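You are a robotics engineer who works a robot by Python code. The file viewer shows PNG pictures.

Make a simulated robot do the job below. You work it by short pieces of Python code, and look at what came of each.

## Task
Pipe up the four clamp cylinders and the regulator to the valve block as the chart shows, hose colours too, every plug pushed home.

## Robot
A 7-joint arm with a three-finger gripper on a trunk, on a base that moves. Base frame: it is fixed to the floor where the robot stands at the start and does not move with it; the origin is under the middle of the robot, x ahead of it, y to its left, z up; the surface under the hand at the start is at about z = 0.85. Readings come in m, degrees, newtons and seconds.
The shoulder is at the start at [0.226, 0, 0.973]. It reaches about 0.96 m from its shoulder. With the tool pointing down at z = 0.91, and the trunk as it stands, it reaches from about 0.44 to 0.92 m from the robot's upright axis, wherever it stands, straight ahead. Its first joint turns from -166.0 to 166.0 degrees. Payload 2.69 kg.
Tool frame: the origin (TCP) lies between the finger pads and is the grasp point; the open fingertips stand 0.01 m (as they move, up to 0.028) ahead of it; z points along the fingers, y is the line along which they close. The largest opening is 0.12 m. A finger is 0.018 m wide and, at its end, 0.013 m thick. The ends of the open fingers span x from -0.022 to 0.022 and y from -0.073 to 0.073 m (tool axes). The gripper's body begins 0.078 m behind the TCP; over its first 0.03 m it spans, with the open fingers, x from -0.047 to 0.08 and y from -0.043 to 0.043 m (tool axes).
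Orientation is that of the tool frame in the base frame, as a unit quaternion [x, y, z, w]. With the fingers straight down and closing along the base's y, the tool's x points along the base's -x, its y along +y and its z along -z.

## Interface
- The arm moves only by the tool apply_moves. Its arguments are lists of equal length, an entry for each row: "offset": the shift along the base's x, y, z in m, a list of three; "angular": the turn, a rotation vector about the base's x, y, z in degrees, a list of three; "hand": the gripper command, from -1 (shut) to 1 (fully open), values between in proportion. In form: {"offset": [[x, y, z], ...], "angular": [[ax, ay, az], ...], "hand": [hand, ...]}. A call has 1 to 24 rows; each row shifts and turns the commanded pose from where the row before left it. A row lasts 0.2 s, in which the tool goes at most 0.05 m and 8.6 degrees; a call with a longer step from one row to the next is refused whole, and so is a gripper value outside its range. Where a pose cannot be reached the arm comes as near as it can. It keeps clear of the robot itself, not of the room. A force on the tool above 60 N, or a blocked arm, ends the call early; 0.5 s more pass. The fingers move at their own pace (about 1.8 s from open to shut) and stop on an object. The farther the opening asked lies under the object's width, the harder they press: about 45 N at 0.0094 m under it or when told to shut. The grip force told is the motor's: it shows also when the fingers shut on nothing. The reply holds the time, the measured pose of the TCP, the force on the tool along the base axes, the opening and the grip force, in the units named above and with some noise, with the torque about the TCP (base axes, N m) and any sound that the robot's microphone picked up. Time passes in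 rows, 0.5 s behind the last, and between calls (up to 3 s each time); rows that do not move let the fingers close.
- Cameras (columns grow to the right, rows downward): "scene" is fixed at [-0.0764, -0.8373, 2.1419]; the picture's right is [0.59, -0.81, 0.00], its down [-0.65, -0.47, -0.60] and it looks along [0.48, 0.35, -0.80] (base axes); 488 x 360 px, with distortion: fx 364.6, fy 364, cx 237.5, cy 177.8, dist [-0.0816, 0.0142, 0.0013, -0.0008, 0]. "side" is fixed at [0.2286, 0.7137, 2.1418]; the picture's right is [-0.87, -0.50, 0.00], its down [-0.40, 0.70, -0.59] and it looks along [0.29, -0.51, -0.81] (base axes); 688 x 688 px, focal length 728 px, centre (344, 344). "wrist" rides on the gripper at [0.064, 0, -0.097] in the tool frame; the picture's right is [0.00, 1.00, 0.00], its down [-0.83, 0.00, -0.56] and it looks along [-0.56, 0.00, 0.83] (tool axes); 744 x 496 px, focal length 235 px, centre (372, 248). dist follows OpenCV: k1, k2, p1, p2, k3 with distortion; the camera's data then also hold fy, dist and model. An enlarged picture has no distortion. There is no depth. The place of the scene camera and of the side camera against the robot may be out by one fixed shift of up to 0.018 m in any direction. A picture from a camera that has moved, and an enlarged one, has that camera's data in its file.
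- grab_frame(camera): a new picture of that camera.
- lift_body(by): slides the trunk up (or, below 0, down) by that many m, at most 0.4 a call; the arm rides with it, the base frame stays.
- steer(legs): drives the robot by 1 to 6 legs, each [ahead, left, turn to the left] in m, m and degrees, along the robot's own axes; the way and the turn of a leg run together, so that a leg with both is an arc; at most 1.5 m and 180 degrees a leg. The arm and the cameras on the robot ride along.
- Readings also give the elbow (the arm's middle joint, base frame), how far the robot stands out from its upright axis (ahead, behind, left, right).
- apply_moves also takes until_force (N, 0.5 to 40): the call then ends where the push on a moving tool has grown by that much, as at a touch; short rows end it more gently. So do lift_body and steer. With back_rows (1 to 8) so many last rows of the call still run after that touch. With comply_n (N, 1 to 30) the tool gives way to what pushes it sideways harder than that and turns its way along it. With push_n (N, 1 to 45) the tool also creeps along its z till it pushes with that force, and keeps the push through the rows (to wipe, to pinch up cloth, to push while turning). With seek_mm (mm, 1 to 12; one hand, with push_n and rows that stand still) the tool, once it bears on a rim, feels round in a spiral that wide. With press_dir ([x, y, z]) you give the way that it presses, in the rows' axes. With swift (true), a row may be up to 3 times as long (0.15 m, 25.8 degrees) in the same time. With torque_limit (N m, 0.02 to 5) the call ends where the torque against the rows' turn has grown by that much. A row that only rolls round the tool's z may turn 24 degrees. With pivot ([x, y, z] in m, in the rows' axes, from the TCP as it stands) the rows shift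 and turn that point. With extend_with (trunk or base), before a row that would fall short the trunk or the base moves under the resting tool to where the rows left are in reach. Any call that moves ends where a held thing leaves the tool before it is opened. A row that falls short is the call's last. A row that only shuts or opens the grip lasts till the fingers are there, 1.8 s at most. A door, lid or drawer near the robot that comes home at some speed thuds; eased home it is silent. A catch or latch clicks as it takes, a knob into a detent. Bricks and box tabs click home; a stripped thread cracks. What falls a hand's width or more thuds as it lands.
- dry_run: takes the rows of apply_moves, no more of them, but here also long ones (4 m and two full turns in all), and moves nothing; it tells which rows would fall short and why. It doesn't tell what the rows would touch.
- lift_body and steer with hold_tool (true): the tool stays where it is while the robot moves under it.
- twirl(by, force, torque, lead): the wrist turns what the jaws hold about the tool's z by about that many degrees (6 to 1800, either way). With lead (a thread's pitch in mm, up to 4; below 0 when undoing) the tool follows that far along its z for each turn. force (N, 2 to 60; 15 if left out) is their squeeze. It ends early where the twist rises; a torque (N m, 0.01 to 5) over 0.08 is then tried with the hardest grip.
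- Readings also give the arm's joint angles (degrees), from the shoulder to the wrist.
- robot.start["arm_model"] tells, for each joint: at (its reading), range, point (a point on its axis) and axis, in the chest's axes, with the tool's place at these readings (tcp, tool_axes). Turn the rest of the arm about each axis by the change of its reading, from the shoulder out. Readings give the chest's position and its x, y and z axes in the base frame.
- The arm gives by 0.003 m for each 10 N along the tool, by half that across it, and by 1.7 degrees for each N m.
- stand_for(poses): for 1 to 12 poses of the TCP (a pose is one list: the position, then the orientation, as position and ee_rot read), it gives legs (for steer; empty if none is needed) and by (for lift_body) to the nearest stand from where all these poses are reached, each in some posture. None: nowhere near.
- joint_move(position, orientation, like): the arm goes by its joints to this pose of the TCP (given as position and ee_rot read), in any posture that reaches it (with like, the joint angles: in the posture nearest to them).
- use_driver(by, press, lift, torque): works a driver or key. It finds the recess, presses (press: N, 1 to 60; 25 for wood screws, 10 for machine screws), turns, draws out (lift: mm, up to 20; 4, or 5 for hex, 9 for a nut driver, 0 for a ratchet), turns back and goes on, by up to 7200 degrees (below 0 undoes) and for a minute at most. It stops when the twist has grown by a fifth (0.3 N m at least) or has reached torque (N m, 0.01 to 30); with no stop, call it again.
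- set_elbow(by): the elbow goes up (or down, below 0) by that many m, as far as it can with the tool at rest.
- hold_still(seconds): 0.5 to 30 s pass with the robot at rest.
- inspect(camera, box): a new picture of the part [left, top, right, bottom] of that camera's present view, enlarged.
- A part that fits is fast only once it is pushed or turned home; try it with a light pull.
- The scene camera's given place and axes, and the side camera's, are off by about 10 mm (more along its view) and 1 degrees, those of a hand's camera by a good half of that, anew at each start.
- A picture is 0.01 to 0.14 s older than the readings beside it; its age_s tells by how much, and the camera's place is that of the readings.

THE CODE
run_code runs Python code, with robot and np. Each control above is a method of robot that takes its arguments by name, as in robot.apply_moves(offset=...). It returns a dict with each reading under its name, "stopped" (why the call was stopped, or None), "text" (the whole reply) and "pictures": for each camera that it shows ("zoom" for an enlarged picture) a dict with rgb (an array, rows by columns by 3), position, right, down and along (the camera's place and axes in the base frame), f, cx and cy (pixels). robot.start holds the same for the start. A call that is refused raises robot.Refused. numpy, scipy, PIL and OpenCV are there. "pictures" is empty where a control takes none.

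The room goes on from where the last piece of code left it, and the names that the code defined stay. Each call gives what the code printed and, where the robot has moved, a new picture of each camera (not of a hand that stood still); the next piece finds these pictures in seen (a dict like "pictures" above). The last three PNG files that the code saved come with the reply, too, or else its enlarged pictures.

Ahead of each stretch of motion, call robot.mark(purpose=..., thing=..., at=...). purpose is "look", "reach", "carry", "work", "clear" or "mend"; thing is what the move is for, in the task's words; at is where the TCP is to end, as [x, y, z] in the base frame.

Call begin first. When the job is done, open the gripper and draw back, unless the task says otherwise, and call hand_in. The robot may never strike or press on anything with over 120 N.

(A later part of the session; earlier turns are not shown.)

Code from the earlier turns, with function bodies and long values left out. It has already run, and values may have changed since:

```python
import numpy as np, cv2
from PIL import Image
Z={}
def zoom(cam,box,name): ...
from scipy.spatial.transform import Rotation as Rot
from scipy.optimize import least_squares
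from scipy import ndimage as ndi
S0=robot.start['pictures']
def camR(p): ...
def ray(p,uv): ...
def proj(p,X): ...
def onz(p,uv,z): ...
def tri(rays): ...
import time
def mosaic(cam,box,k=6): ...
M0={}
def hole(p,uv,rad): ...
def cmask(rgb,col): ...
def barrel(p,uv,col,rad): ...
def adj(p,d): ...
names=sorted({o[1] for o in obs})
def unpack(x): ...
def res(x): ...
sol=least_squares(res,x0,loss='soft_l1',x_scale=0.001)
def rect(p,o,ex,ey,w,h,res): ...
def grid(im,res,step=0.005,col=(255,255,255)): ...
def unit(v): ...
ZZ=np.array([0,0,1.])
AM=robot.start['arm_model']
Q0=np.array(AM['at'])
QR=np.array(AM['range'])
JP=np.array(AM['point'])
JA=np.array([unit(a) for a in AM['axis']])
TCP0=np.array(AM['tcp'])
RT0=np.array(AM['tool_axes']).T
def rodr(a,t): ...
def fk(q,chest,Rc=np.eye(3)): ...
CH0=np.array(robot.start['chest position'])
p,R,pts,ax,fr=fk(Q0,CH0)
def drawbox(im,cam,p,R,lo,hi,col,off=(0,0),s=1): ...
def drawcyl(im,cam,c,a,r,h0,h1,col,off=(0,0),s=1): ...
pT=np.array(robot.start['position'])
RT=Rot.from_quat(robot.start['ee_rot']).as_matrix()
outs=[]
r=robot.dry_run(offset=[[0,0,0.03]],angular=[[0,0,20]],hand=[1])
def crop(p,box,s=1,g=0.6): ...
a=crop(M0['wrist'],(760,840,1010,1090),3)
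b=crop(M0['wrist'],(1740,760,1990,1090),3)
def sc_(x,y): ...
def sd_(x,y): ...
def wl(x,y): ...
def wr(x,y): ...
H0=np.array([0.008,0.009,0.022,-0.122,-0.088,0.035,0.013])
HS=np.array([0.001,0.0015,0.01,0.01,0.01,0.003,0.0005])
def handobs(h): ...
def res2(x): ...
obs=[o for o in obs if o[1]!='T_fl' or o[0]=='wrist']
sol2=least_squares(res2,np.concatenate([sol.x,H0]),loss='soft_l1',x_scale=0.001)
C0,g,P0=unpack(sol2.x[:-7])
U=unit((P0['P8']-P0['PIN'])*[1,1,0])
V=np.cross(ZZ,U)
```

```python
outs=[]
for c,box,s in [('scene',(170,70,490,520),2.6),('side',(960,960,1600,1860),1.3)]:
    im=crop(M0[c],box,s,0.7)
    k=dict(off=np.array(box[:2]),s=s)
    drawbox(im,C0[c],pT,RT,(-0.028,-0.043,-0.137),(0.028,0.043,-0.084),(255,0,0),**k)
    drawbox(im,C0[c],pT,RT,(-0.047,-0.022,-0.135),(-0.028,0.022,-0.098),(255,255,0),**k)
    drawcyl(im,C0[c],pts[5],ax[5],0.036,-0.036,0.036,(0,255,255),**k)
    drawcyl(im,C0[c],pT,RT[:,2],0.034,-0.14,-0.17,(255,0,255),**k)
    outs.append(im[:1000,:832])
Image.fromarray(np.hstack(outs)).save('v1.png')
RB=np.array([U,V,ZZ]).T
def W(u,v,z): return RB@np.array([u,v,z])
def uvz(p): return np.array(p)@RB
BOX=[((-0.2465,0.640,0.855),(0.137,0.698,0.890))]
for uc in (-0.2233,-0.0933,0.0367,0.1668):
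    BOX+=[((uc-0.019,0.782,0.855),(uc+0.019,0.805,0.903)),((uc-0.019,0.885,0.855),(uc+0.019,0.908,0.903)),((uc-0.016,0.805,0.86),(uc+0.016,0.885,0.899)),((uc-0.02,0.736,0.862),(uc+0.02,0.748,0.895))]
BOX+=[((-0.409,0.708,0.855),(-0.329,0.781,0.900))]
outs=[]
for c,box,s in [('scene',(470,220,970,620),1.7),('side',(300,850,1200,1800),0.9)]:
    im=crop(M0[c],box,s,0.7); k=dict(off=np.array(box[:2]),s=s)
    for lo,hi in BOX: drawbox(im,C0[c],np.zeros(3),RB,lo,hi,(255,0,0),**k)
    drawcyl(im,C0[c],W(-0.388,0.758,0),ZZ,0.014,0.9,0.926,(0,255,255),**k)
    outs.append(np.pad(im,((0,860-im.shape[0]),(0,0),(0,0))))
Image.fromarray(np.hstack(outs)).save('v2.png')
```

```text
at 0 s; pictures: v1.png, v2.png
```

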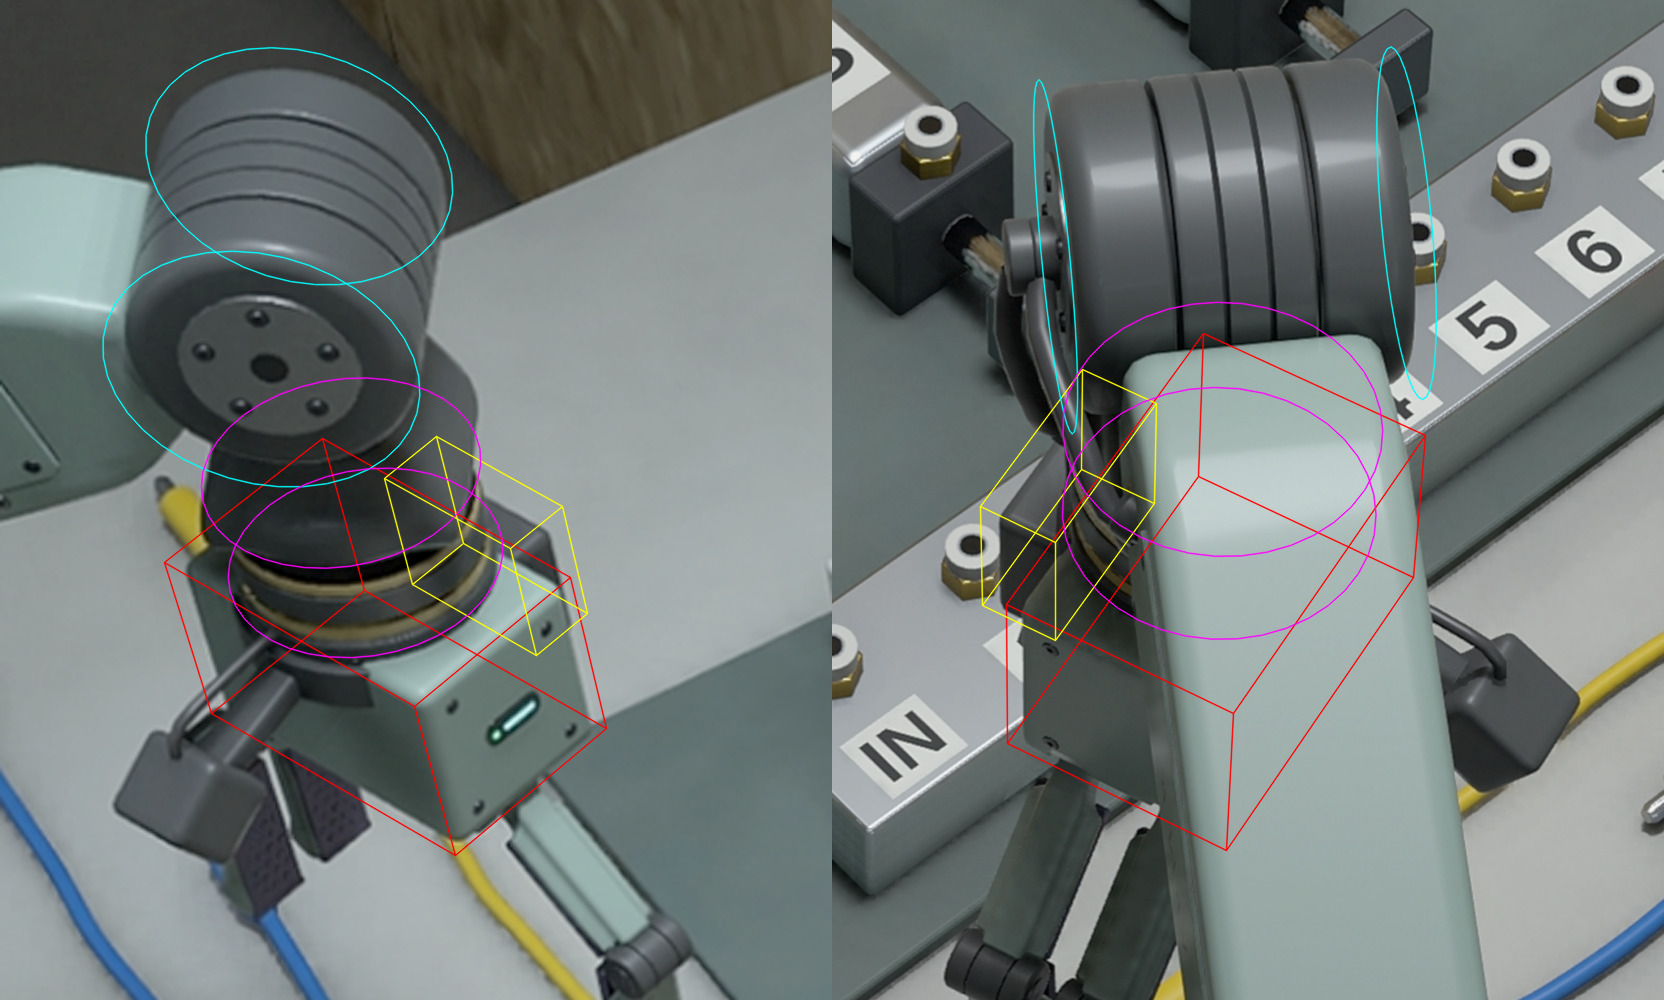

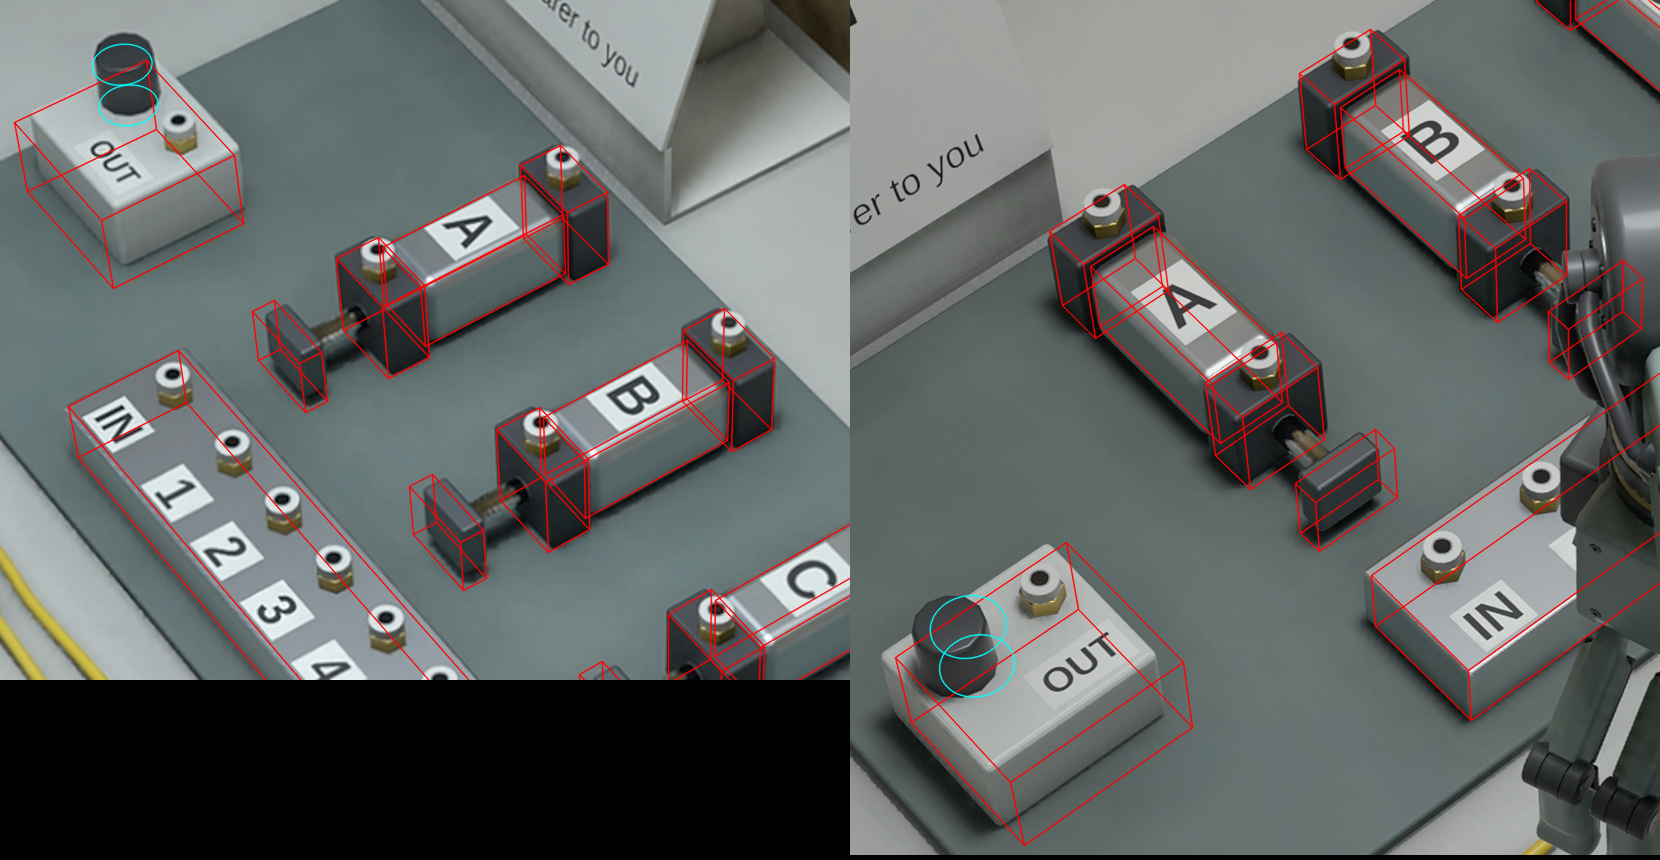

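```python
AZV=np.degrees(np.arctan2(V[1],V[0]))
def hv(az): a=np.radians(az+AZV); return np.array([np.cos(a),np.sin(a),0.])
def azof(d): return np.degrees(np.arctan2(d@(-U),d@V))   # 0 = toward the wall, +90 = to the left
def Raz(az,e,roll=0):
    h=hv(az); e=np.radians(e); z=np.cos(e)*h-np.sin(e)*ZZ; x=np.sin(e)*h+np.cos(e)*ZZ
    return np.array([x,np.cross(z,x),z]).T
ZTIP=0.028; RP=0.0065; ZT=0.8506
def Ftool(a,delta=0.0025,c=0.0):
    a=np.radians(a); n=np.array([-np.cos(a),0,-np.sin(a)]); d=np.array([-np.sin(a),0,np.cos(a)])
    return np.array([0.022,0,ZTIP])+n*(RP-c)+d*(0.044*np.sin(a)+delta),d
def pickpose(F,azh,a=85):
    R=Raz(azh,180-a); return F-R@Ftool(a)[0],R
def inspose(port,az,a=85,h=0.0):
    R=Raz(az,90-a); return port+ZZ*h-R@Ftool(a)[0],R
def ikstep(q,pt,Rt,chest,Rc=np.eye(3),it=30,null=None):
    q=np.array(q,float)
    for k in range(it):
        p,R,P,A,_=fk(q,chest,Rc); e=np.r_[pt-p,0.3*Rot.from_matrix(Rt@R.T).as_rotvec()]
        J=np.vstack([np.cross(A,p-P).T,0.3*A.T])
        if np.linalg.norm(e)<1e-5 and null is None: break
        Ji=J.T@np.linalg.inv(J@J.T+1e-5*np.eye(6)); dq=Ji@e
        if null is not None and k<it-8: dq=dq+(np.eye(7)-Ji@J)@null(q)
        dq*=min(1,0.3/np.abs(dq).max()) if np.abs(dq).max()>0 else 1; q=q+np.degrees(dq)
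    return q,np.linalg.norm(e)
def sweep(q,pt,Rt,chest,Rc=np.eye(3),n=90):
    out=[]
    for sgn in (1,-1):
        qq=q.copy(); prev=None; L=[]
        for k in range(n):
            p,R,P,A,_=fk(qq,chest,Rc); J=np.vstack([np.cross(A,p-P).T,A.T]); nv=np.linalg.svd(J)[2][-1]
            if prev is None: nv=nv*np.sign(nv[2])*sgn
            elif nv@prev<0: nv=-nv
            prev=nv; qq,e=ikstep(qq+nv*6,pt,Rt,chest,Rc,8); L.append(qq.copy())
        out=L[::-1]+out if sgn<0 else [q.copy()]+L
    return out
def margin(q): return min((q-QR[:,0]).min(),(QR[:,1]-q).min())
PORT={n[1:]:P0[n].copy() for n in names if n[0]=='P'}
def follow(q,keys,chest,Rc=np.eye(3),N=14):
    mid=QR.mean(1); half=(QR[:,1]-QR[:,0])/2
    nul=lambda q:-0.05*((q-mid)/half)**7
    for (n0,p0,az0,e0),(n1,p1,az1,e1) in zip(keys[:-1],keys[1:]):
        mm=99
        for t in np.linspace(0,1,N+1)[1:]:
            pt=p0+(p1-p0)*t+ZZ*0.08*np.sin(np.pi*t); q,er=ikstep(q,pt,Raz(az0+(az1-az0)*t,e0+(e1-e0)*t),chest,Rc,16,nul); mm=min(mm,margin(q))
        P=fk(q,chest,Rc)[2]; print(n1.ljust(6),q.round(0),'minmarg',round(mm),'err',round(er,4),'elbow',uvz(P[3]).round(2),'wrist',uvz(P[5]).round(2))
    return q
def kp(n,az): return (n,pickpose(P0['G'+n]-hv(az)*0.0145,az)[0],az,95)
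def ki(n,az): return (n,inspose(PORT[n],az)[0],az,5)
st=('start',pT,180-AZV-360,90)
keys=[st,kp('Y1R',90),ki('6',0),('Y1L',pickpose(W(-0.37,0.59,0.857),-90)[0],-90,95),ki('BF',-65),kp('B2R',90),ki('1',0),kp('B2L',-90),ki('BR',-70),kp('Y2R',90),ki('2',0),kp('Y2L',-90),ki('AF',-45),kp('B1R',90),ki('3',0),kp('B1L',-90),ki('AR',-72)]
for ch in (CH0,CH0+[0,0,0.05]-V*0.05):
    print(uvz(ch+[0.1,0,0])); follow(Q0,keys,ch)
```

```text
[-0.07075252  0.21379713  0.9726    ]
Y1R    [ -59.  115.   78.  124.   60.   82. -138.] minmarg 2 err 0.0 elbow [-0.38  0.32  1.13] wrist [-0.13  0.58  1.12]
6      [ -29.  115.  102.  153.  168.   99. -119.] minmarg -6 err 0.0 elbow [-0.29  0.46  1.12] wrist [0.03 0.42 0.95]
Y1L    [-73. 106.  80. 109.  76.  96.  70.] minmarg -9 err 0.0 elbow [-0.42  0.24  1.08] wrist [-0.32  0.59  1.11]
BF     [-55.  69.  71.  96.  42.  55.  61.] minmarg 17 err 0.0 elbow [-0.39  0.34  0.85] wrist [-0.33  0.68  0.96]
B2R    [-157.  174.  -13.  138.   -8.   46. -101.] minmarg -52 err 0.0 elbow [-0.06  0.21  1.33] wrist [0.02 0.49 1.12]
1      [-183.  199.    5.  153.  207.   78. -185.] minmarg -75 err 0.0 elbow [-0.13  0.35  1.3 ] wrist [-0.17  0.42  0.95]
B2L    [-156.  214.   68.  110.  325.   57. -193.] minmarg -162 err 0.0 elbow [-0.08  0.43  1.26] wrist [-0.4   0.52  1.12]
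BR     [-183.  239.    6.   63.  272.   93. -237.] minmarg -160 err 0.0 elbow [-0.19  0.52  1.13] wrist [-0.34  0.81  0.96]
Y2R    [ -88.  206.   39.  104.  156.  -55. -294.] minmarg -122 err 0.0 elbow [0.1  0.29 1.29] wrist [0.25 0.57 1.12]
2      [ -71.   25.   76.  156.  344.  -72. -199.] minmarg -185 err 0.0 elbow [-0.23  0.25  0.65] wrist [-0.13  0.42  0.95]
Y2L    [ -70.  155.   96.  126.  216.  -56. -107.] minmarg -161 err 0.0 elbow [-0.22  0.25  1.3 ] wrist [-0.17  0.56  1.12]
AF     [-68. 109. 108.  99. 146. -40. -64.] minmarg -47 err 0.0 elbow [-0.41  0.27  1.08] wrist [-0.41  0.61  0.96]
B1R    [ -71.  108.   64.  144.   56.   85. -150.] minmarg -7 err 0.0 elbow [-0.41  0.25  1.1 ] wrist [-0.11  0.46  1.12]
3      [-65.  97.  97. 157. 181.  73. -98.] minmarg -17 err 0.0 elbow [-0.42  0.29  1.01] wrist [-0.09  0.42  0.95]
B1L    [-62. 148. 152.  92. 200. -57. -44.] minmarg -36 err 0.0 elbow [-0.28  0.27  1.26] wrist [-0.53  0.48  1.12]
AR     [-22.  95. 129.  18. 147. -98. -83.] minmarg -32 err 0.0 elbow [-0.28  0.51  0.98] wrist [-0.47  0.82  0.96]
[-0.07075252  0.16379713  1.0226    ]
Y1R    [ -51.  111.   88.  118.   67.   79. -137.] minmarg 5 err 0.0 elbow [-0.37  0.31  1.15] wrist [-0.13  0.58  1.12]
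6      [ -23.  113.  115.  144.  177.   95. -124.] minmarg -13 err 0.0 elbow [-0.27  0.44  1.15] wrist [0.03 0.42 0.95]
Y1L    [-32. 150. 155. 103. 202. -49. -76.] minmarg -38 err 0.0 elbow [-0.22  0.31  1.32] wrist [-0.32  0.59  1.11]
BF     [-44. 107. 119.  84. 145. -54. -62.] minmarg -32 err 0.0 elbow [-0.37  0.36  1.11] wrist [-0.33  0.68  0.96]
B2R    [ -36.  107.   80.  133.   70.   81. -170.] minmarg 2 err 0.0 elbow [-0.33  0.39  1.13] wrist [0.02 0.49 1.12]
1      [-77.  80. 102. 144. 188.  50. -84.] minmarg -24 err 0.0 elbow [-0.43  0.16  0.95] wrist [-0.17  0.42  0.95]
B2L    [-45. 151. 154. 105. 202. -48. -64.] minmarg -38 err 0.0 elbow [-0.25  0.27  1.32] wrist [-0.4   0.52  1.12]
BR     [-20.  98. 127.  41. 146. -75. -74.] minmarg -32 err 0.0 elbow [-0.27  0.46  1.05] wrist [-0.34  0.81  0.96]
Y2R    [   7.  105.   89.   98.   75.   84. -177.] minmarg -5 err 0.0 elbow [-0.11  0.51  1.12] wrist [0.25 0.57 1.12]
2      [ -66.   96.  107.  146.  193.   62. -104.] minmarg -29 err 0.0 elbow [-0.42  0.23  1.05] wrist [-0.13  0.42  0.95]
Y2L    [ -36.  157.  134.  120.  210.  -47. -101.] minmarg -46 err 0.0 elbow [-0.19  0.28  1.34] wrist [-0.17  0.56  1.12]
AF     [-58. 105. 115.  89. 143. -42. -59.] minmarg -39 err 0.0 elbow [-0.41  0.28  1.1 ] wrist [-0.41  0.61  0.96]
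B1R    [ -62.  103.   76.  140.   69.   84. -150.] minmarg 7 err 0.0 elbow [-0.41  0.25  1.11] wrist [-0.11  0.46  1.12]
3      [ -56.   99.  109.  147.  191.   72. -107.] minmarg -27 err 0.0 elbow [-0.41  0.29  1.07] wrist [-0.09  0.42  0.95]
B1L    [-49. 142. 163.  88. 197. -53. -46.] minmarg -33 err 0.0 elbow [-0.29  0.27  1.29] wrist [-0.53  0.48  1.12]
AR     [-18.  90. 133.  12. 147. -97. -81.] minmarg -29 err 0.0524 elbow [-0.26  0.47  1.  ] wrist [-0.45  0.78  0.97]
at 0 s; pictures: none, as the robot has not moved
```

```python
p,R,P,A,_=fk(np.zeros(7),np.zeros(3)); print(p.round(4),R.round(3),P.round(4),A.round(3),sep='\n')
ps_=[]
for n,pp,az,e in [kp('Y1R',90),ki('6',0),ki('BF',-65),ki('AR',-72),ki('1',0),kp('B1L',-90)]:
    ps_.append(list(pp)+list(Rot.from_matrix(Raz(az,e)).as_quat()))
print(robot.stand_for(poses=ps_)['text'])
def dry(keys,shift=np.zeros(3),n=4,p0=None,R0=None):
    p=pT.copy() if p0 is None else p0; R=RT.copy() if R0 is None else R0; off=[];ang=[]
    for (n0,pa,az0,e0),(n1,pb,az1,e1) in zip(keys[:-1],keys[1:]):
        for t in np.linspace(0,1,n+1)[1:]:
            pt=pa+(pb-pa)*t+ZZ*0.08*np.sin(np.pi*t)-shift; Rt=Raz(az0+(az1-az0)*t,e0+(e1-e0)*t)
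            off.append((pt-p).tolist()); ang.append(np.degrees(Rot.from_matrix(Rt@R.T).as_rotvec()).tolist()); p,R=pt,Rt
    return robot.dry_run(offset=off,angular=ang,hand=[0]*len(off))['text']
t=time.time()
for sh in (np.zeros(3),-V*0.1):
    print(dry(keys[:5],sh),time.time()-t)
```

```text
[ 0.0999 -0.     -0.9554]
[[-1. -0. -0.]
 [-0.  1. -0.]
 [ 0. -0. -1.]]
[[ 1.000e-01  0.000e+00  1.000e-01]
 [ 1.000e-01  0.000e+00  0.000e+00]
 [ 1.000e-01  0.000e+00 -1.080e-01]
 [ 1.353e-01 -1.000e-04 -3.600e-01]
 [ 1.001e-01 -0.000e+00 -4.752e-01]
 [ 1.001e-01 -0.000e+00 -7.200e-01]
 [ 1.000e-01 -0.000e+00 -7.900e-01]]
[[ 0.  0. -1.]
 [ 0. -1.  0.]
 [ 0.  0. -1.]
 [ 0. -1. -0.]
 [ 0. -0. -1.]
 [ 0. -1.  0.]
 [-0. -0. -1.]]
legs: [[0.15, 0.3, 0.0]]
by: 0.0
would fall short: row 8, 9, 10, 11, 12, 13 (row 8: joint 4 at its end (1 is at the shoulder); short by 0.044 m and 24.0 degrees; another posture of the arm reaches the last pose; with extend_with the robot looks for a place from which the rows are in reach) 1.2127819061279297
would fall short: row 8, 9, 10 (row 8: joint 2, 5 at its end (1 is at the shoulder); short by 0.004 m and 2.0 degrees; another posture of the arm reaches the last pose; with extend_with the robot looks for a place from which the rows are in reach) 2.6921582221984863
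at 0 s; pictures: scene, wrist, side
```

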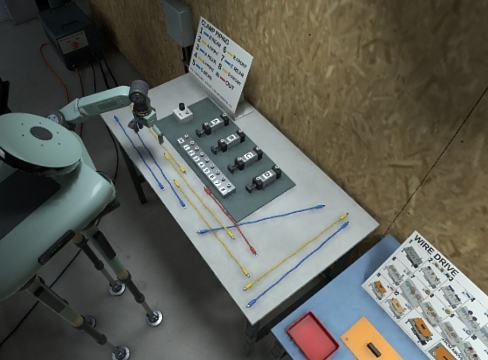

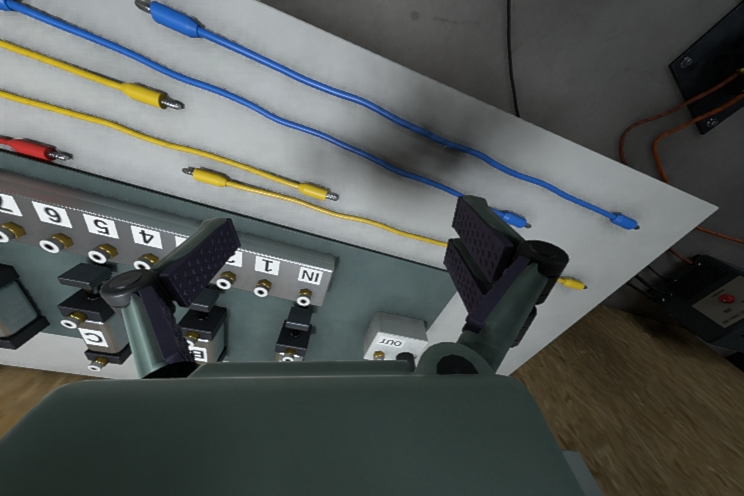

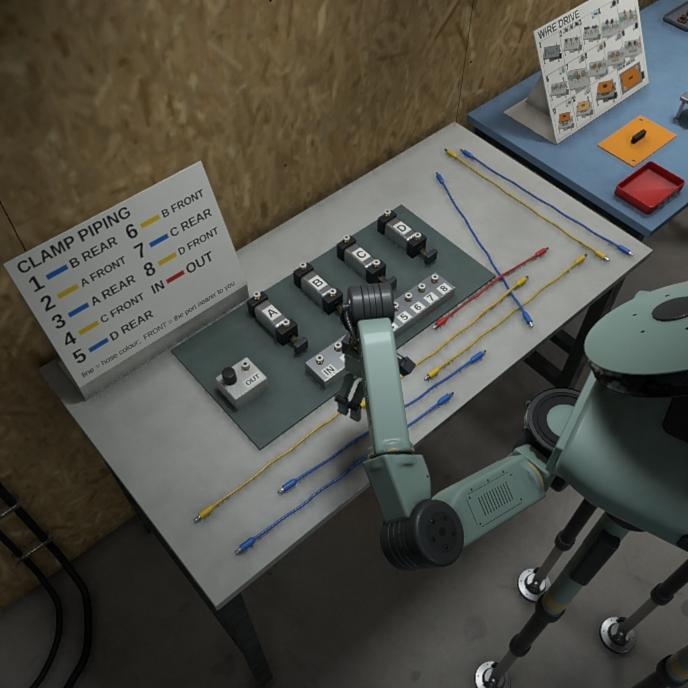

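```python
LW=0.2354; EO=np.array([0.0353,0,-0.36]); FO=np.array([-0.0353,0,-0.36]); TZ=np.diag([-1.,1,-1])
def Ry_(t):
    c,s=np.cos(t),np.sin(t); return np.array([[c,0,s],[0,1,0],[-s,0,c]])
def Rz_(t):
    c,s=np.cos(t),np.sin(t); return np.array([[c,-s,0],[s,c,0],[0,0,1]])
PSI=np.radians(np.arange(-180,180,4.))
def zyz(M):
    b=np.arccos(np.clip(M[:,2,2],-1,1)); a=np.arctan2(M[:,1,2],M[:,0,2]); c=np.arctan2(M[:,2,1],-M[:,2,0]); return a,b,c
def wrap(d): return (d+180)%360-180
def ikall(p,R,S,head):
    """S shoulder (world), head heading deg (world). returns q[2,npsi,7], elbow[npsi,3], W ; psi=0 elbow up, +90 elbow left"""
    Wp=p-R[:,2]*LW; Rb=Rz_(np.radians(head)); w=Rb.T@(Wp-S); d=np.linalg.norm(w); L=np.linalg.norm(EO)
    if d>2*L-1e-4: return None
    q4=2*np.arccos(d/(2*L))+2*np.arctan2(0.0353,0.36)
    R4=Ry_(-q4); wl=EO+R4@FO; e1=wl/np.linalg.norm(wl); e2=unit(EO-(EO@e1)*e1); Fl=np.array([e1,e2,np.cross(e1,e2)])
    n=w/d; up=unit(ZZ-n[2]*n); lf=np.cross(up,n)
    E2=np.outer(np.cos(PSI),up)+np.outer(np.sin(PSI),lf); E1=np.tile(n,(len(PSI),1))
    Rs=np.stack([E1,E2,np.cross(E1,E2)],2)@Fl
    a,b,c=zyz(Rs); q1=wrap(-np.degrees(a)+180); q2=np.degrees(b); q3=wrap(-np.degrees(c)+180)
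    Rw=np.transpose(Rs@R4,(0,2,1))@(Rb.T@R@TZ); a,b,c=zyz(Rw)
    qA=np.stack([q1,q2,q3,np.full(len(PSI),np.degrees(q4)),wrap(-np.degrees(a)+180),np.degrees(b),wrap(-np.degrees(c)+180)],1)
    qB=qA.copy(); qB[:,4]=wrap(qB[:,4]+180); qB[:,5]*=-1; qB[:,6]=wrap(qB[:,6]+180)
    return np.stack([qA,qB]),S+(Rs@EO)@Rb.T,Wp
S00=CH0+[0.1,0,0]
q,E,Wp=ikall(pT,RT,S00,0); i=np.argmin(np.abs(q[0]-Q0).sum(1)); print(q[0,i].round(1),np.degrees(PSI[i]),E[i].round(3))
QL=QR.copy(); QL[0]=[-105,105]
def marg(q): return np.minimum((q-QL[:,0]).min(-1),(QL[:,1]-q).min(-1))
def armclear(S,E,Wp):
    c=np.full(len(E),1.)
    for A_,B_,ts,r in [(S,E,(0.5,0.75,1),0.065),(E,Wp,(0.25,0.5,0.75),0.045)]:
        for t in ts:
            X=(A_+(B_-A_)*t)@RB
            dv=np.maximum(0,0.428-X[:,1]); dz=np.maximum(0,X[:,2]-0.86); d1=np.hypot(dv,dz)
            dv=np.maximum(0,0.63-X[:,1]); du=np.maximum(0,np.abs(X[:,0]+0.11)-0.31); dz=np.maximum(0,X[:,2]-0.92); d2=np.sqrt(dv**2+du**2+dz**2)
            c=np.minimum(c,np.minimum(d1,d2)-r)
    return c
def feas(p,R,S,head):
    o=ikall(p,R,S,head)
    if o is None: return np.full((2,len(PSI)),-99.),None
    q,E,Wp=o; m=marg(q); m[:,armclear(S,E,Wp)<0.005]=-50; return m,q
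def show(key,S,head):
    n,p,az,e=key; m,q=feas(p,Raz(az,e),S,head); s=''
    for f in (0,1):
        lab,k=ndi.label(m[f]>2)
        for j in range(1,k+1):
            ii=np.nonzero(lab==j)[0]; s+=f" {'AB'[f]}[{np.degrees(PSI[ii[0]]):.0f},{np.degrees(PSI[ii[-1]]):.0f}]m{m[f,ii].max():.0f}"
    return s
# best family-A left-elbow margin for the left-hand jobs over stands
KL=[kp('Y2R',90),kp('B2R',90),kp('Y1R',90),kp('B1R',90),ki('6',0),ki('1',0),ki('2',0),ki('3',0),ki('BF',-65),ki('BR',-70),ki('AF',-45),ki('AR',-72),kp('Y2L',-90),kp('B2L',-90),('Y1L',pickpose(W(-0.52,0.59,0.857),-90)[0],-90,95)]
sel=(PSI>=-0.2)
for fam in (0,1):
  out=[]
  for su in np.arange(-0.5,0.41,0.1):
    for sv in np.arange(-0.1,0.31,0.05):
        for sz in (0.85,0.9,0.95,1.0,1.03):
            S=W(su,sv,sz); ms=[feas(p,Raz(az,e),S,AZV+20)[0][fam][sel].max() for n,p,az,e in KL]
            out.append((np.sort(ms)[:3].mean()+min(ms),su,sv,sz,np.round(ms).astype(int).tolist()))
  out.sort(reverse=True)
  for o in out[:6]: print(fam,np.round(o[:4],2),o[4])
```

```text
[-75.  109.9  58.1 116.5  56.7 107.  127.7] 88.0 [0.34  0.314 1.112]
0 [ 4.2  -0.3   0.2   0.85] [9, 6, 5, 7, 5, 1, 4, 9, 12, 10, 28, 16, 8, 8, 8]
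0 [ 4.07 -0.3   0.15  0.95] [14, 2, 10, 3, 9, 2, 4, 6, 28, 26, 37, 38, 14, 15, 15]
0 [ 4.01 -0.3   0.15  1.03] [13, 1, 10, 1, 30, 7, 10, 14, 40, 40, 38, 44, 20, 21, 21]
0 [ 2.27 -0.3   0.15  1.  ] [13, 2, 10, 2, 9, 6, 1, 4, 35, 36, 38, 45, 18, 19, 19]
0 [ 2.03 -0.3   0.2   1.03] [6, 10, 5, 9, 7, 0, 3, 5, 40, 40, 29, 51, 19, 13, 21]
0 [ 0.26 -0.3   0.2   0.9 ] [6, 8, 5, 8, 5, -2, 2, 7, 18, 18, 29, 28, 11, 12, 12]
1 [15.81 -0.3   0.15  1.03] [25, 26, 25, 18, 28, 7, 10, 14, 23, 23, 34, 30, 9, 21, 21]
1 [14.36 -0.3   0.15  1.  ] [23, 23, 23, 19, 12, 6, 9, 13, 21, 21, 31, 20, 10, 19, 19]
1 [13.44 -0.3   0.15  0.95] [18, 20, 20, 20, 12, 5, 9, 13, 17, 17, 28, 18, 11, 15, 15]
1 [ 6.45 -0.2   0.15  1.03] [25, 25, 25, 11, 17, 2, 4, 6, 21, 20, 41, 18, 19, 22, 22]
1 [ 4.29 -0.3   0.2   0.85] [10, 12, 12, 13, 5, 1, 4, 9, 9, 10, 18, 10, 6, 8, 8]
1 [ 4.17 -0.2   0.15  1.  ] [22, 24, 23, 12, 13, 1, 3, 5, 18, 20, 39, 17, 18, 19, 20]
at 0 s; pictures: none, as the robot has not moved
```

```python
def dp(poses,S,head,q0=None,step=22,w=60):
    prev=None;back=[];QQ=[];MM=[]
    for p,R in poses:
        m,q=feas(p,R,S,head)
        if q is None: return None
        q=q.reshape(-1,7); m=m.ravel(); c=np.where(m>0.5,w*np.maximum(0,15-m)**2/225,1e6)
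        if prev is None: cost=c+(0 if q0 is None else ((q-q0)**2).sum(1)*2)
        else:
            D=q[:,None]-QQ[-1][None]; T=(D**2).sum(2)*0.1+np.where(np.abs(D).max(2)>step,1e5,0)+prev[None]
            back.append(T.argmin(1)); cost=c+T.min(1)
        prev=cost;QQ.append(q);MM.append(m)
    res=[]
    for f in (0,1):
        n=len(PSI); i=f*n+prev[f*n:(f+1)*n].argmin(); tot=prev[i]; idx=[i]
        for b in back[::-1]: idx.append(b[idx[-1]])
        idx=idx[::-1]; res.append((tot,np.array([QQ[k][j] for k,j in enumerate(idx)]),min(MM[k][j] for k,j in enumerate(idx)),[np.degrees(PSI[j%n]) for j in idx]))
    return res
def seg(k0,k1,N=20,h=0.08):
    (n0,p0,az0,e0),(n1,p1,az1,e1)=k0,k1
    return [(p0+(p1-p0)*t+ZZ*h*np.sin(np.pi*t),Raz(az0+(az1-az0)*t,e0+(e1-e0)*t)) for t in np.linspace(0,1,N+1)]
def rep(k0,k1,S,head):
    r=dp(seg(k0,k1),S,head)
    if r is None: print(k0[0],k1[0],'out of reach'); return
    for tot,q,m,ps in r:
        if tot<1e5: print(k0[0],k1[0],round(tot),'m',round(m),q[0].round().astype(int),q[-1].round().astype(int),round(ps[0]),round(ps[-1]))
SL=W(-0.3,0.15,1.03)
y1l=('Y1L',pickpose(W(-0.52,0.59,0.857),-90)[0],-90,95)
for a,b in [(kp('B2R',90),ki('1',0)),(kp('B2R',90),ki('1',-45)),(kp('B2L',-90),ki('1',0)),(kp('B2L',-90),ki('BR',-72)),(kp('Y1R',90),ki('2',0)),(kp('Y1R',90),ki('2',-25)),(y1l,ki('AF',-45)),(kp('B1R',90),ki('3',0)),(kp('B1L',-90),ki('AR',-72)),(kp('Y2R',90),ki('6',0)),(kp('Y2R',90),ki('6',-45)),(kp('Y2L',-90),ki('BF',-65)),(ki('2',0),y1l),(ki('AF',-45),kp('B1R',90))]:
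    rep(a,b,SL,0); print()
```

```text
B2R 1 531 m 3 [   5  107   89  110 -106  -80   -6] [-16 115 118 140  -7 -95  53] 76 56

B2R 1 579 m 3 [   5  107   89  110 -106  -80   -6] [-57  83 101 131   4 -12  98] 76 92


B2L BR 104 m 15 [-62 108  85 125  76  87  45] [-13  84  91  55   7  47  91] 76 92
B2L BR 364 m 4 [ 68 105 -83 125 107 -82 -13] [  36  103 -131   55   44  -95  -66] -80 -48

Y1R 2 232 m 10 [ 94  91 -78 110 -89 104 -56] [  92   11  -45  137 -145   61  -12] -96 -172
Y1R 2 378 m 5 [ -17  104   87  110 -106  -83   15] [-10 111 115 137  -9 -99  56] 80 60

Y1R 2 388 m 5 [ -17  107   89  110 -108  -80   16] [-36 101 110 140  15 -60  68] 76 72

Y1L AF 86 m 18 [-58 104  87 108  80  91  58] [-50  81  93 109  62   7  38] 80 96
Y1L AF 86 m 18 [ -58  104   87  108 -100  -91 -122] [ -50   81   93  109 -118   -7 -142] 80 96

B1R 3 540 m 3 [ -17  105   82  129 -106  -82   -4] [  -3  111  115  133  -13 -102   55] 80 60

B1L AR 95 m 15 [-78  94  79 122  85 100  64] [-17  74  64  46  38  67  81] 92 120
B1L AR 95 m 15 [ -78   94   79  122  -95 -100 -116] [ -17   74   64   46 -142  -67  -99] 92 120

Y2R 6 out of reach

Y2R 6 391 m 10 [  51  106  112   43 -118  -83   18] [-21  90 103 126  12 -42  80] 64 84

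Y2L BF 105 m 15 [-24 108  87 116  74  89  16] [-32  84  94  95  12  20  86] 76 92
Y2L BF 271 m 6 [ 94  91 -77 116 100 -98 -48] [  54  112 -123   95   38 -105  -55] -96 -52

2 Y1L 653 m 1 [ 103  121 -122  137  -33  -53  -37] [ 52 107 -90 108 108 -80 -17] -48 -76

AF B1R 385 m 8 [-49  87  98 109 -15   3 111] [ -17  105   82  129 -106  -82   -4] 88 80
at 0 s; pictures: none, as the robot has not moved
```

```python
ST={}
def upd(r):
    ST.update(p=np.array(r['position']),R=Rot.from_quat(r['ee_rot']).as_matrix(),q=np.array(r['joint angles']),chest=np.array(r['chest position']),Rc=np.array(r['chest axes']).T,gap=r['finger_gap'],r=r)
    ST['S']=ST['chest']+ST['Rc']@[0.1,0,0]; ST['head']=np.degrees(np.arctan2(ST['Rc'][1,0],ST['Rc'][0,0]))
def aze(R):
    y=R[:,1]; h=unit(np.cross(ZZ,y)); return azof(h),np.degrees(np.arctan2(-R[2,2],R[:,2]@h)),np.degrees(np.arcsin(y[2]))
def say(r):
    upd(r); extra=[l for l in r['text'].split('\n') if l.split(':')[0] not in ('time','position','ee_rot','contact_force','ft_torque','finger_gap','gripper_force','joint angles','elbow','trunk travel left (down, up)','robot x, y, heading','stands out','chest position','chest axes')]
    print('t',r['time'],'uvz',uvz(ST['p']).round(4),'az/e/roll',np.round(aze(ST['R']),1),'F',uvz(r['contact_force']).round(1),'gap',r['finger_gap'],'grip',r['gripper_force'],'q',ST['q'].round().astype(int),'S',uvz(ST['S']).round(3),'stop:',r['stopped'],extra)
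    return r
upd(robot.start)
def boxpts(lo,hi,d=0.008):
    g=np.meshgrid(*[np.linspace(a,b,max(2,int((b-a)/d)+1)) for a,b in zip(lo,hi)],indexing='ij'); X=np.stack(g,-1)
    m=np.ones(X.shape[:3],bool); m[1:-1,1:-1,1:-1]=False; return X[m]
def handpts(gap=0.024):
    g=gap/2
    parts={'fing':np.vstack([boxpts((-0.022,g,-0.005),(0.022,g+0.013,0.028)),boxpts((-0.009,-g-0.013,-0.005),(0.009,-g,0.028)),boxpts((-0.023,g,-0.08),(0.023,g+0.02,-0.005)),boxpts((-0.01,-g-0.02,-0.08),(0.01,-g,-0.005))]),
      'body':boxpts((-0.027,-0.043,-0.137),(0.027,0.043,-0.078)),'box':boxpts((-0.047,-0.02,-0.137),(-0.027,0.02,-0.09)),'cam':boxpts((0.03,-0.018,-0.13),(0.088,0.028,-0.08))}
    th=np.linspace(0,2*np.pi,24); parts['neck']=np.vstack([np.stack([r*np.cos(th),r*np.sin(th),0*th+z],1) for z,r in [(-0.14,.035),(-0.155,.035),(-0.17,.04),(-0.185,.046),(-0.2,.046)]])
    return parts
BOX[-1]=((-0.410,0.717,0.855),(-0.333,0.783,0.900))
OBS=[('table',(-0.67,0.428,0.80),(0.606,1.085,ZT)),('plate',(-0.432,0.619,0.85),(0.257,0.937,0.8555)),('chart',(-0.70,0.945,0.85),(-0.20,1.08,1.2)),('knob',(-0.406,0.75,0.9),(-0.378,0.778,0.929))]+[('blk%d'%i,lo,hi) for i,(lo,hi) in enumerate(BOX)]
DONE=set()
def obstacles(skip=()):
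    o=list(OBS)
    for k,P in PORT.items():
        if k in skip: continue
        c=uvz(P); o.append(('p'+k,c-[.0075,.0075,.014],c+[.0075,.0075,0.06 if k in DONE else 0]))
    return o
def sdist(X,ob):
    lo=np.array([o[1] for o in ob]); hi=np.array([o[2] for o in ob]); Y=(X@RB)[:,None]
    d=np.maximum(lo-Y,Y-hi); return np.linalg.norm(np.maximum(d,0),axis=2)+np.minimum(d.max(2),0)
def clear(p,R,gap=0.024,skip=(),q=None,chest=None,Rc=None,plug=False):
    ob=obstacles(skip); out={}
    parts={k:(X@R.T+p,0) for k,X in handpts(gap).items()}
    parts['wrist']=((p-R[:,2]*LW)[None],0.049)
    if plug: F,d=Ftool(85); parts['pin']=((p+R@(F+d*0.011))[None],0.003)
    if q is not None:
        P=fk(q,ST['chest'] if chest is None else chest,ST['Rc'] if Rc is None else Rc)[2]; t=np.linspace(0,1,12)[:,None]
        parts['fore']=(P[5]+(P[3]-P[5])*t*0.6,0.04); parts['elb']=(np.vstack([P[5]+(P[3]-P[5])*(0.6+0.4*t),P[3]+(P[1]-P[3])*t]),0.065)
    for k,(X,r) in parts.items():
        D=sdist(X,ob).min(0)-r; i=D.argmin(); out[k]=(round(D[i]*1000),ob[i][0])
    return out
def best(p,R,fam,S=None,head=None,psi=(20,110),ref=None):
    S=ST['S'] if S is None else S; head=ST['head'] if head is None else head
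    m,q=feas(p,R,S,head)
    if q is None: return None,-99
    ok=(np.degrees(PSI)>=psi[0])&(np.degrees(PSI)<=psi[1]); sc=np.minimum(m[fam],16)-0.02*np.abs(np.degrees(PSI)-(0.5*(psi[0]+psi[1]) if ref is None else ref)); sc[~ok]=-999
    i=sc.argmax(); return q[fam,i],m[fam,i]
SL=W(-0.34,0.15,1.025); CHL=SL-[0.1,0,0]
b1l=('B1L',pickpose(W(-0.545,0.495,0.857),-85)[0],-85,95)
for k,f in [(kp('B1R',90),1),(ki('1',-15),1),(b1l,0),(ki('BR',-72),0),(kp('Y1R',90),1),(ki('2',-10),1),(y1l,0),(ki('AF',-58),0),(kp('B2R',90),1),(ki('3',-10),1),(kp('B2L',-90),0),(ki('AR',-72),0)]:
    R=Raz(k[2],k[3]); q,m=best(k[1],R,f,SL,0); c=clear(k[1],R,0.013,[k[0]],q,CHL)
    print(k[0],q.round().astype(int),round(m),{a:b for a,b in c.items() if b[0]<25})
zoom('scene',[0,0,190,200],'v1');
```

```text
B1R [ -10  105   83  125 -106  -83   -7] 19 {'fing': (1, 'table')}
1 [-26 109 113 141   6 -78  62] 6 {'fing': (14, 'p2')}
B1L [-71 105  83 125  77  91  48] 19 {'fing': (0, 'table')}
BR [ -7  97 116  56 -30  46 108] 27 {'fing': (17, 'blk6'), 'body': (8, 'pAR'), 'box': (6, 'blk3'), 'wrist': (17, 'knob'), 'fore': (12, 'knob')}
Y1R [ -11  108   89  107 -108  -81   13] 16 {'fing': (1, 'table')}
2 [-13 108 113 137  -2 -90  61] 10 {'fing': (14, 'p3')}
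Y1L [-55 108  89 111  77  88  53] 16 {'fing': (0, 'table')}
AF [-38 105 113  99 -52  28 135] 19 {'fing': (17, 'blk1'), 'body': (2, 'knob'), 'box': (5, 'blk17'), 'neck': (21, 'knob')}
B2R [  12  107   90  104 -106  -81   -7] 17 {'fing': (1, 'table')}
3 [ -6 108 112 133  -6 -93  61] 14 {'fing': (14, 'p4')}
B2L [-57 105  82 127  76  91  38] 19 {'fing': (1, 'table')}
AR [-15  96 116  50 -25  59 105] 28 {'fing': (17, 'blk2'), 'neck': (19, 'knob')}
at 0 s; pictures: v1.png
```

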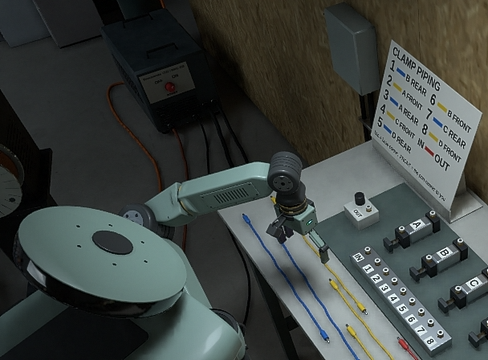

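```python
p=Z['v1']
for uv in [(50,155),(48,200),(0,90),(0,215),(155,130),(225,105)]: print(uv,[onz(p,uv,z)[:2].round(2) for z in (0,0.5,1.0)])
a=robot.inspect(camera='scene',box=[0,30,100,150])['pictures']['zoom']['rgb']
b=rect(S0['side'],np.array([0.3,0.2,0.]),np.array([0,-1.,0]),np.array([1.,0,0]),2.4,2.0,0.005)
c=rect(S0['scene'],np.array([0.3,0.2,0.]),np.array([0,-1.,0]),np.array([1.,0,0]),2.4,2.0,0.005)
im=np.hstack([np.pad(a,((0,40),(0,0),(0,0))),grid(b,0.005,0.2),grid(c,0.005,0.2)])
Image.fromarray(np.clip(255*(im/255.)**0.55,0,255).astype(np.uint8)).save('v1.png')
```

```text
(50, 155) [array([0.82, 2.51]), array([0.61, 1.73]), array([0.4 , 0.95])]
(48, 200) [array([0.61, 2.2 ]), array([0.45, 1.49]), array([0.29, 0.78])]
(0, 90) [array([0.99, 3.29]), array([0.74, 2.33]), array([0.49, 1.36])]
(0, 215) [array([0.41, 2.29]), array([0.3 , 1.56]), array([0.18, 0.83])]
(155, 130) [array([1.29, 2.23]), array([0.97, 1.52]), array([0.65, 0.8 ])]
(225, 105) [array([1.68, 2.1 ]), array([1.27, 1.41]), array([0.86, 0.73])]
at 0 s; pictures: v1.png
```

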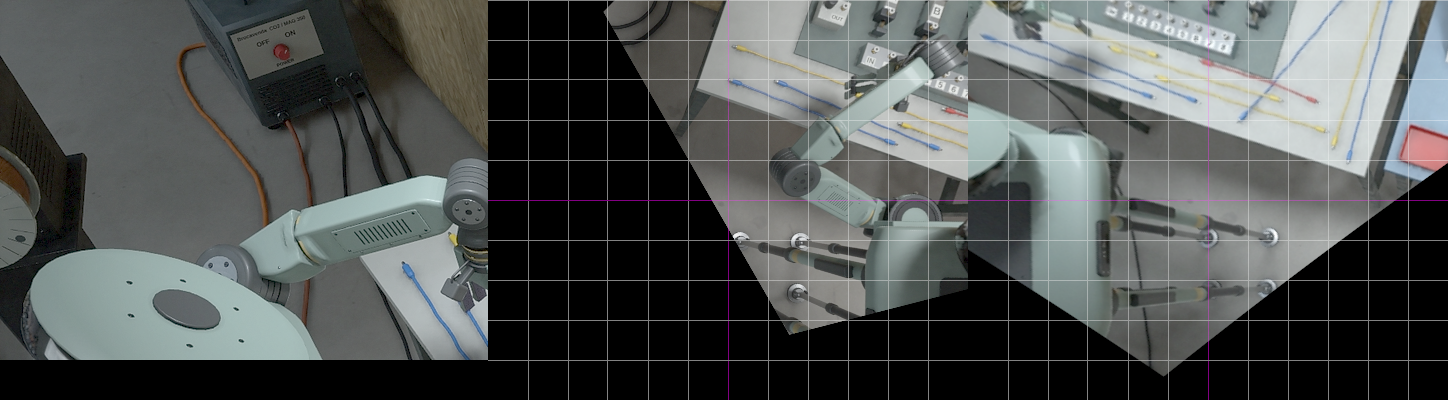

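```python
def plugF(n,azh): return P0['G'+n]-hv(azh)*0.0145
pg,Rg=pickpose(np.r_[plugF('B1R',88)[:2],ZT+RP],88)
robot.mark(purpose='reach',thing='blue hose, plug for port 1',at=pg.tolist())
d=SL-ST['S']; print(d)
say(robot.steer(legs=[[float(d[0]),float(d[1]),0]],hold_tool=True))
say(robot.lift_body(by=float(min(0.055,SL[2]-ST['S'][2])),hold_tool=True))
print(ST['r']['text'])
```

```text
[0.02365714 0.27568935 0.0524    ]
t 6.0 uvz [-0.2395  0.5221  1.0007] az/e/roll [-161.8   90.     0. ] F [-0.4 -0.3 -0.4] gap 0.1201 grip 0.1 q [-35 124  69 111  51  94  96] S [-0.339  0.15   0.972] stop: None []
t 7.3 uvz [-0.2394  0.5209  0.9996] az/e/roll [-161.8   90.     0. ] F [-0.3 -0.7 -0.2] gap 0.1201 grip 0.1 q [-35 121  73 117  55  89  94] S [-0.34   0.151  1.024] stop: None []
time: 7.3
position: [0.5697, 0.0644, 0.9996]
ee_rot: [0.0, 1.0, 0.0, 0.0]
contact_force: [-0.6, 0.5, -0.2]
ft_torque: [0.02, 0.02, -0.01]
finger_gap: 0.1201
gripper_force: 0.1
joint angles: [-35.0, 121.0, 73.3, 116.7, 55.2, 89.3, 93.9]
elbow: [0.5144, 0.4225, 1.2164]
trunk travel left (down, up): [-0.603, 0.01]
robot x, y, heading: [0.0215, 0.2762, 0.3]
stands out: [0.594, 0.306, 0.306, 0.306]
chest position: [0.1495, 0.2758, 1.0243]
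chest axes: [[1.0, -0.0001, 0.0001], [0.0001, 1.0, 0.0], [-0.0001, 0.0, 1.0]]
at 7 s; pictures: scene, wrist, side
```

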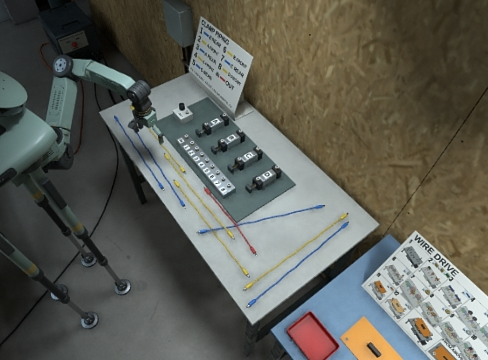

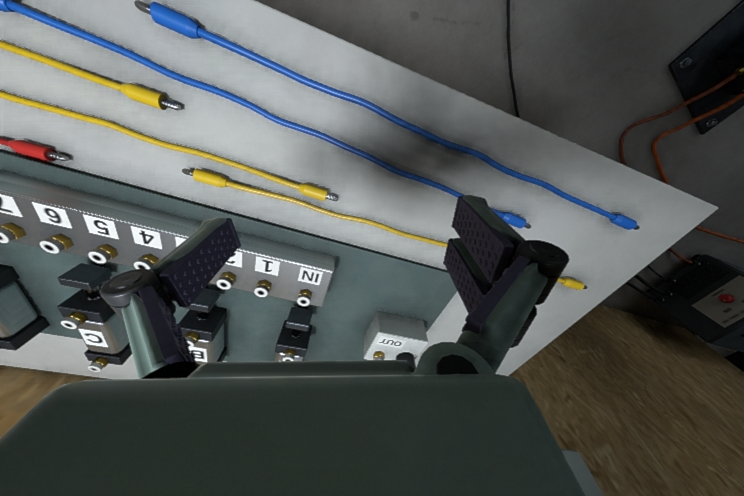

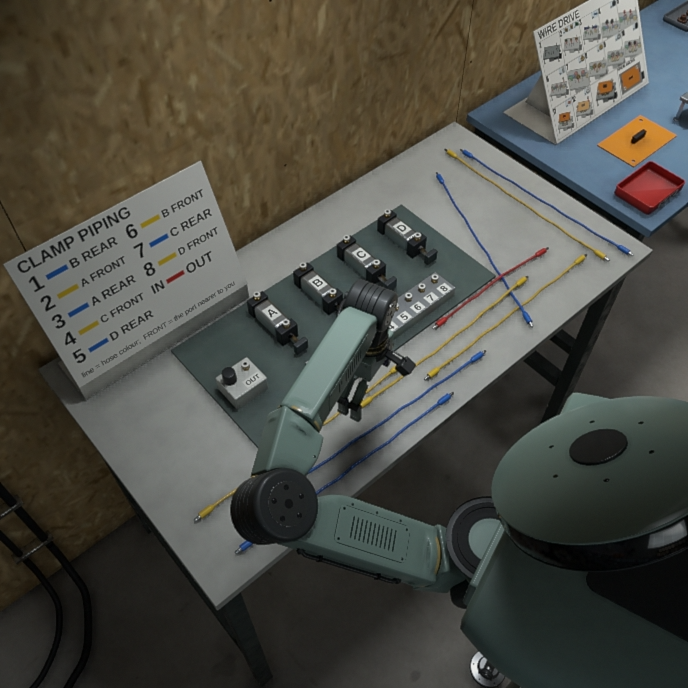

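```python
def jpath(q0,q1,N=12): return [(q0+(q1-q0)*t,)+fk(q0+(q1-q0)*t,ST['chest'],ST['Rc'])[:2] for t in np.linspace(0,1,N+1)]
def jrep(q0,q1,gap=0.024,N=12,verbose=True,plug=False):
    L=jpath(q0,q1,N); a,b=L[0][1],L[-1][1]; dev=0; worst=(999,)
    for q,p,R in L:
        t=np.clip((p-a)@(b-a)/((b-a)@(b-a)),0,1); dv=np.linalg.norm(p-a-(b-a)*t); dev=max(dev,dv)
        c=clear(p,R,gap,(),q,plug=plug); k=min(c,key=lambda k:c[k][0]); worst=min(worst,(c[k][0],k,c[k][1]))
        if verbose: print(uvz(p).round(3),'z',uvz(R[:,2]).round(2),'x',uvz(R[:,0]).round(2),round(dv,3),k,c[k])
    print('dev',round(dev,3),'worst',worst,'zmin',round(min(l[1][2] for l in L),3))
    return dev
ppre=pg+ZZ*0.06
qpre,m=best(ppre,Rg,1); print(qpre.round(),m)
jrep(ST['q'],qpre,0.12)
```

```text
[ -10.  105.   74.  121. -111.  -90.   -5.] 18.7550612660378
[-0.24   0.522  0.999] z [ 0.  0. -1.] x [ 0.31 -0.95 -0.  ] 0.0 fing (119, 'blk0')
[-0.15   0.485  1.011] z [ 0.33 -0.14 -0.93] x [ 0.39 -0.88  0.28] 0.044 fing (110, 'table')
[-0.073  0.455  1.05 ] z [ 0.62 -0.26 -0.74] x [ 0.41 -0.7   0.58] 0.11 fing (142, 'table')
[-0.014  0.443  1.105] z [ 0.82 -0.29 -0.49] x [ 0.35 -0.41  0.84] 0.183 fing (211, 'table')
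[0.026 0.455 1.161] z [ 0.95 -0.23 -0.23] x [ 0.23 -0.02  0.97] 0.25 elb (233, 'table')
[0.049 0.487 1.201] z [ 1.   -0.07 -0.04] x [0.06 0.38 0.92] 0.298 elb (227, 'table')
[0.058 0.532 1.214] z [0.99 0.14 0.04] x [-0.13  0.7   0.7 ] 0.32 elb (222, 'table')
[0.057 0.575 1.194] z [ 0.94  0.34 -0.02] x [-0.31  0.88  0.36] 0.316 elb (216, 'table')
[0.047 0.601 1.147] z [ 0.85  0.48 -0.2 ] x [-0.49  0.87  0.  ] 0.286 fing (176, 'p7')
[0.029 0.602 1.082] z [ 0.73  0.51 -0.46] x [-0.66  0.7  -0.27] 0.234 fing (127, 'blk0')
[0.    0.574 1.017] z [ 0.56  0.42 -0.71] x [-0.81  0.45 -0.38] 0.165 fing (100, 'table')
[-0.04   0.522  0.966] z [ 0.35  0.23 -0.91] x [-0.93  0.2  -0.31] 0.085 fing (66, 'table')
[-0.092  0.46   0.94 ] z [ 0.09 -0.   -1.  ] x [-1.    0.03 -0.09] 0.0 fing (60, 'table')
dev 0.32 worst (60, 'fing', 'table') zmin 0.94
at 7 s; pictures: none, as the robot has not moved
```

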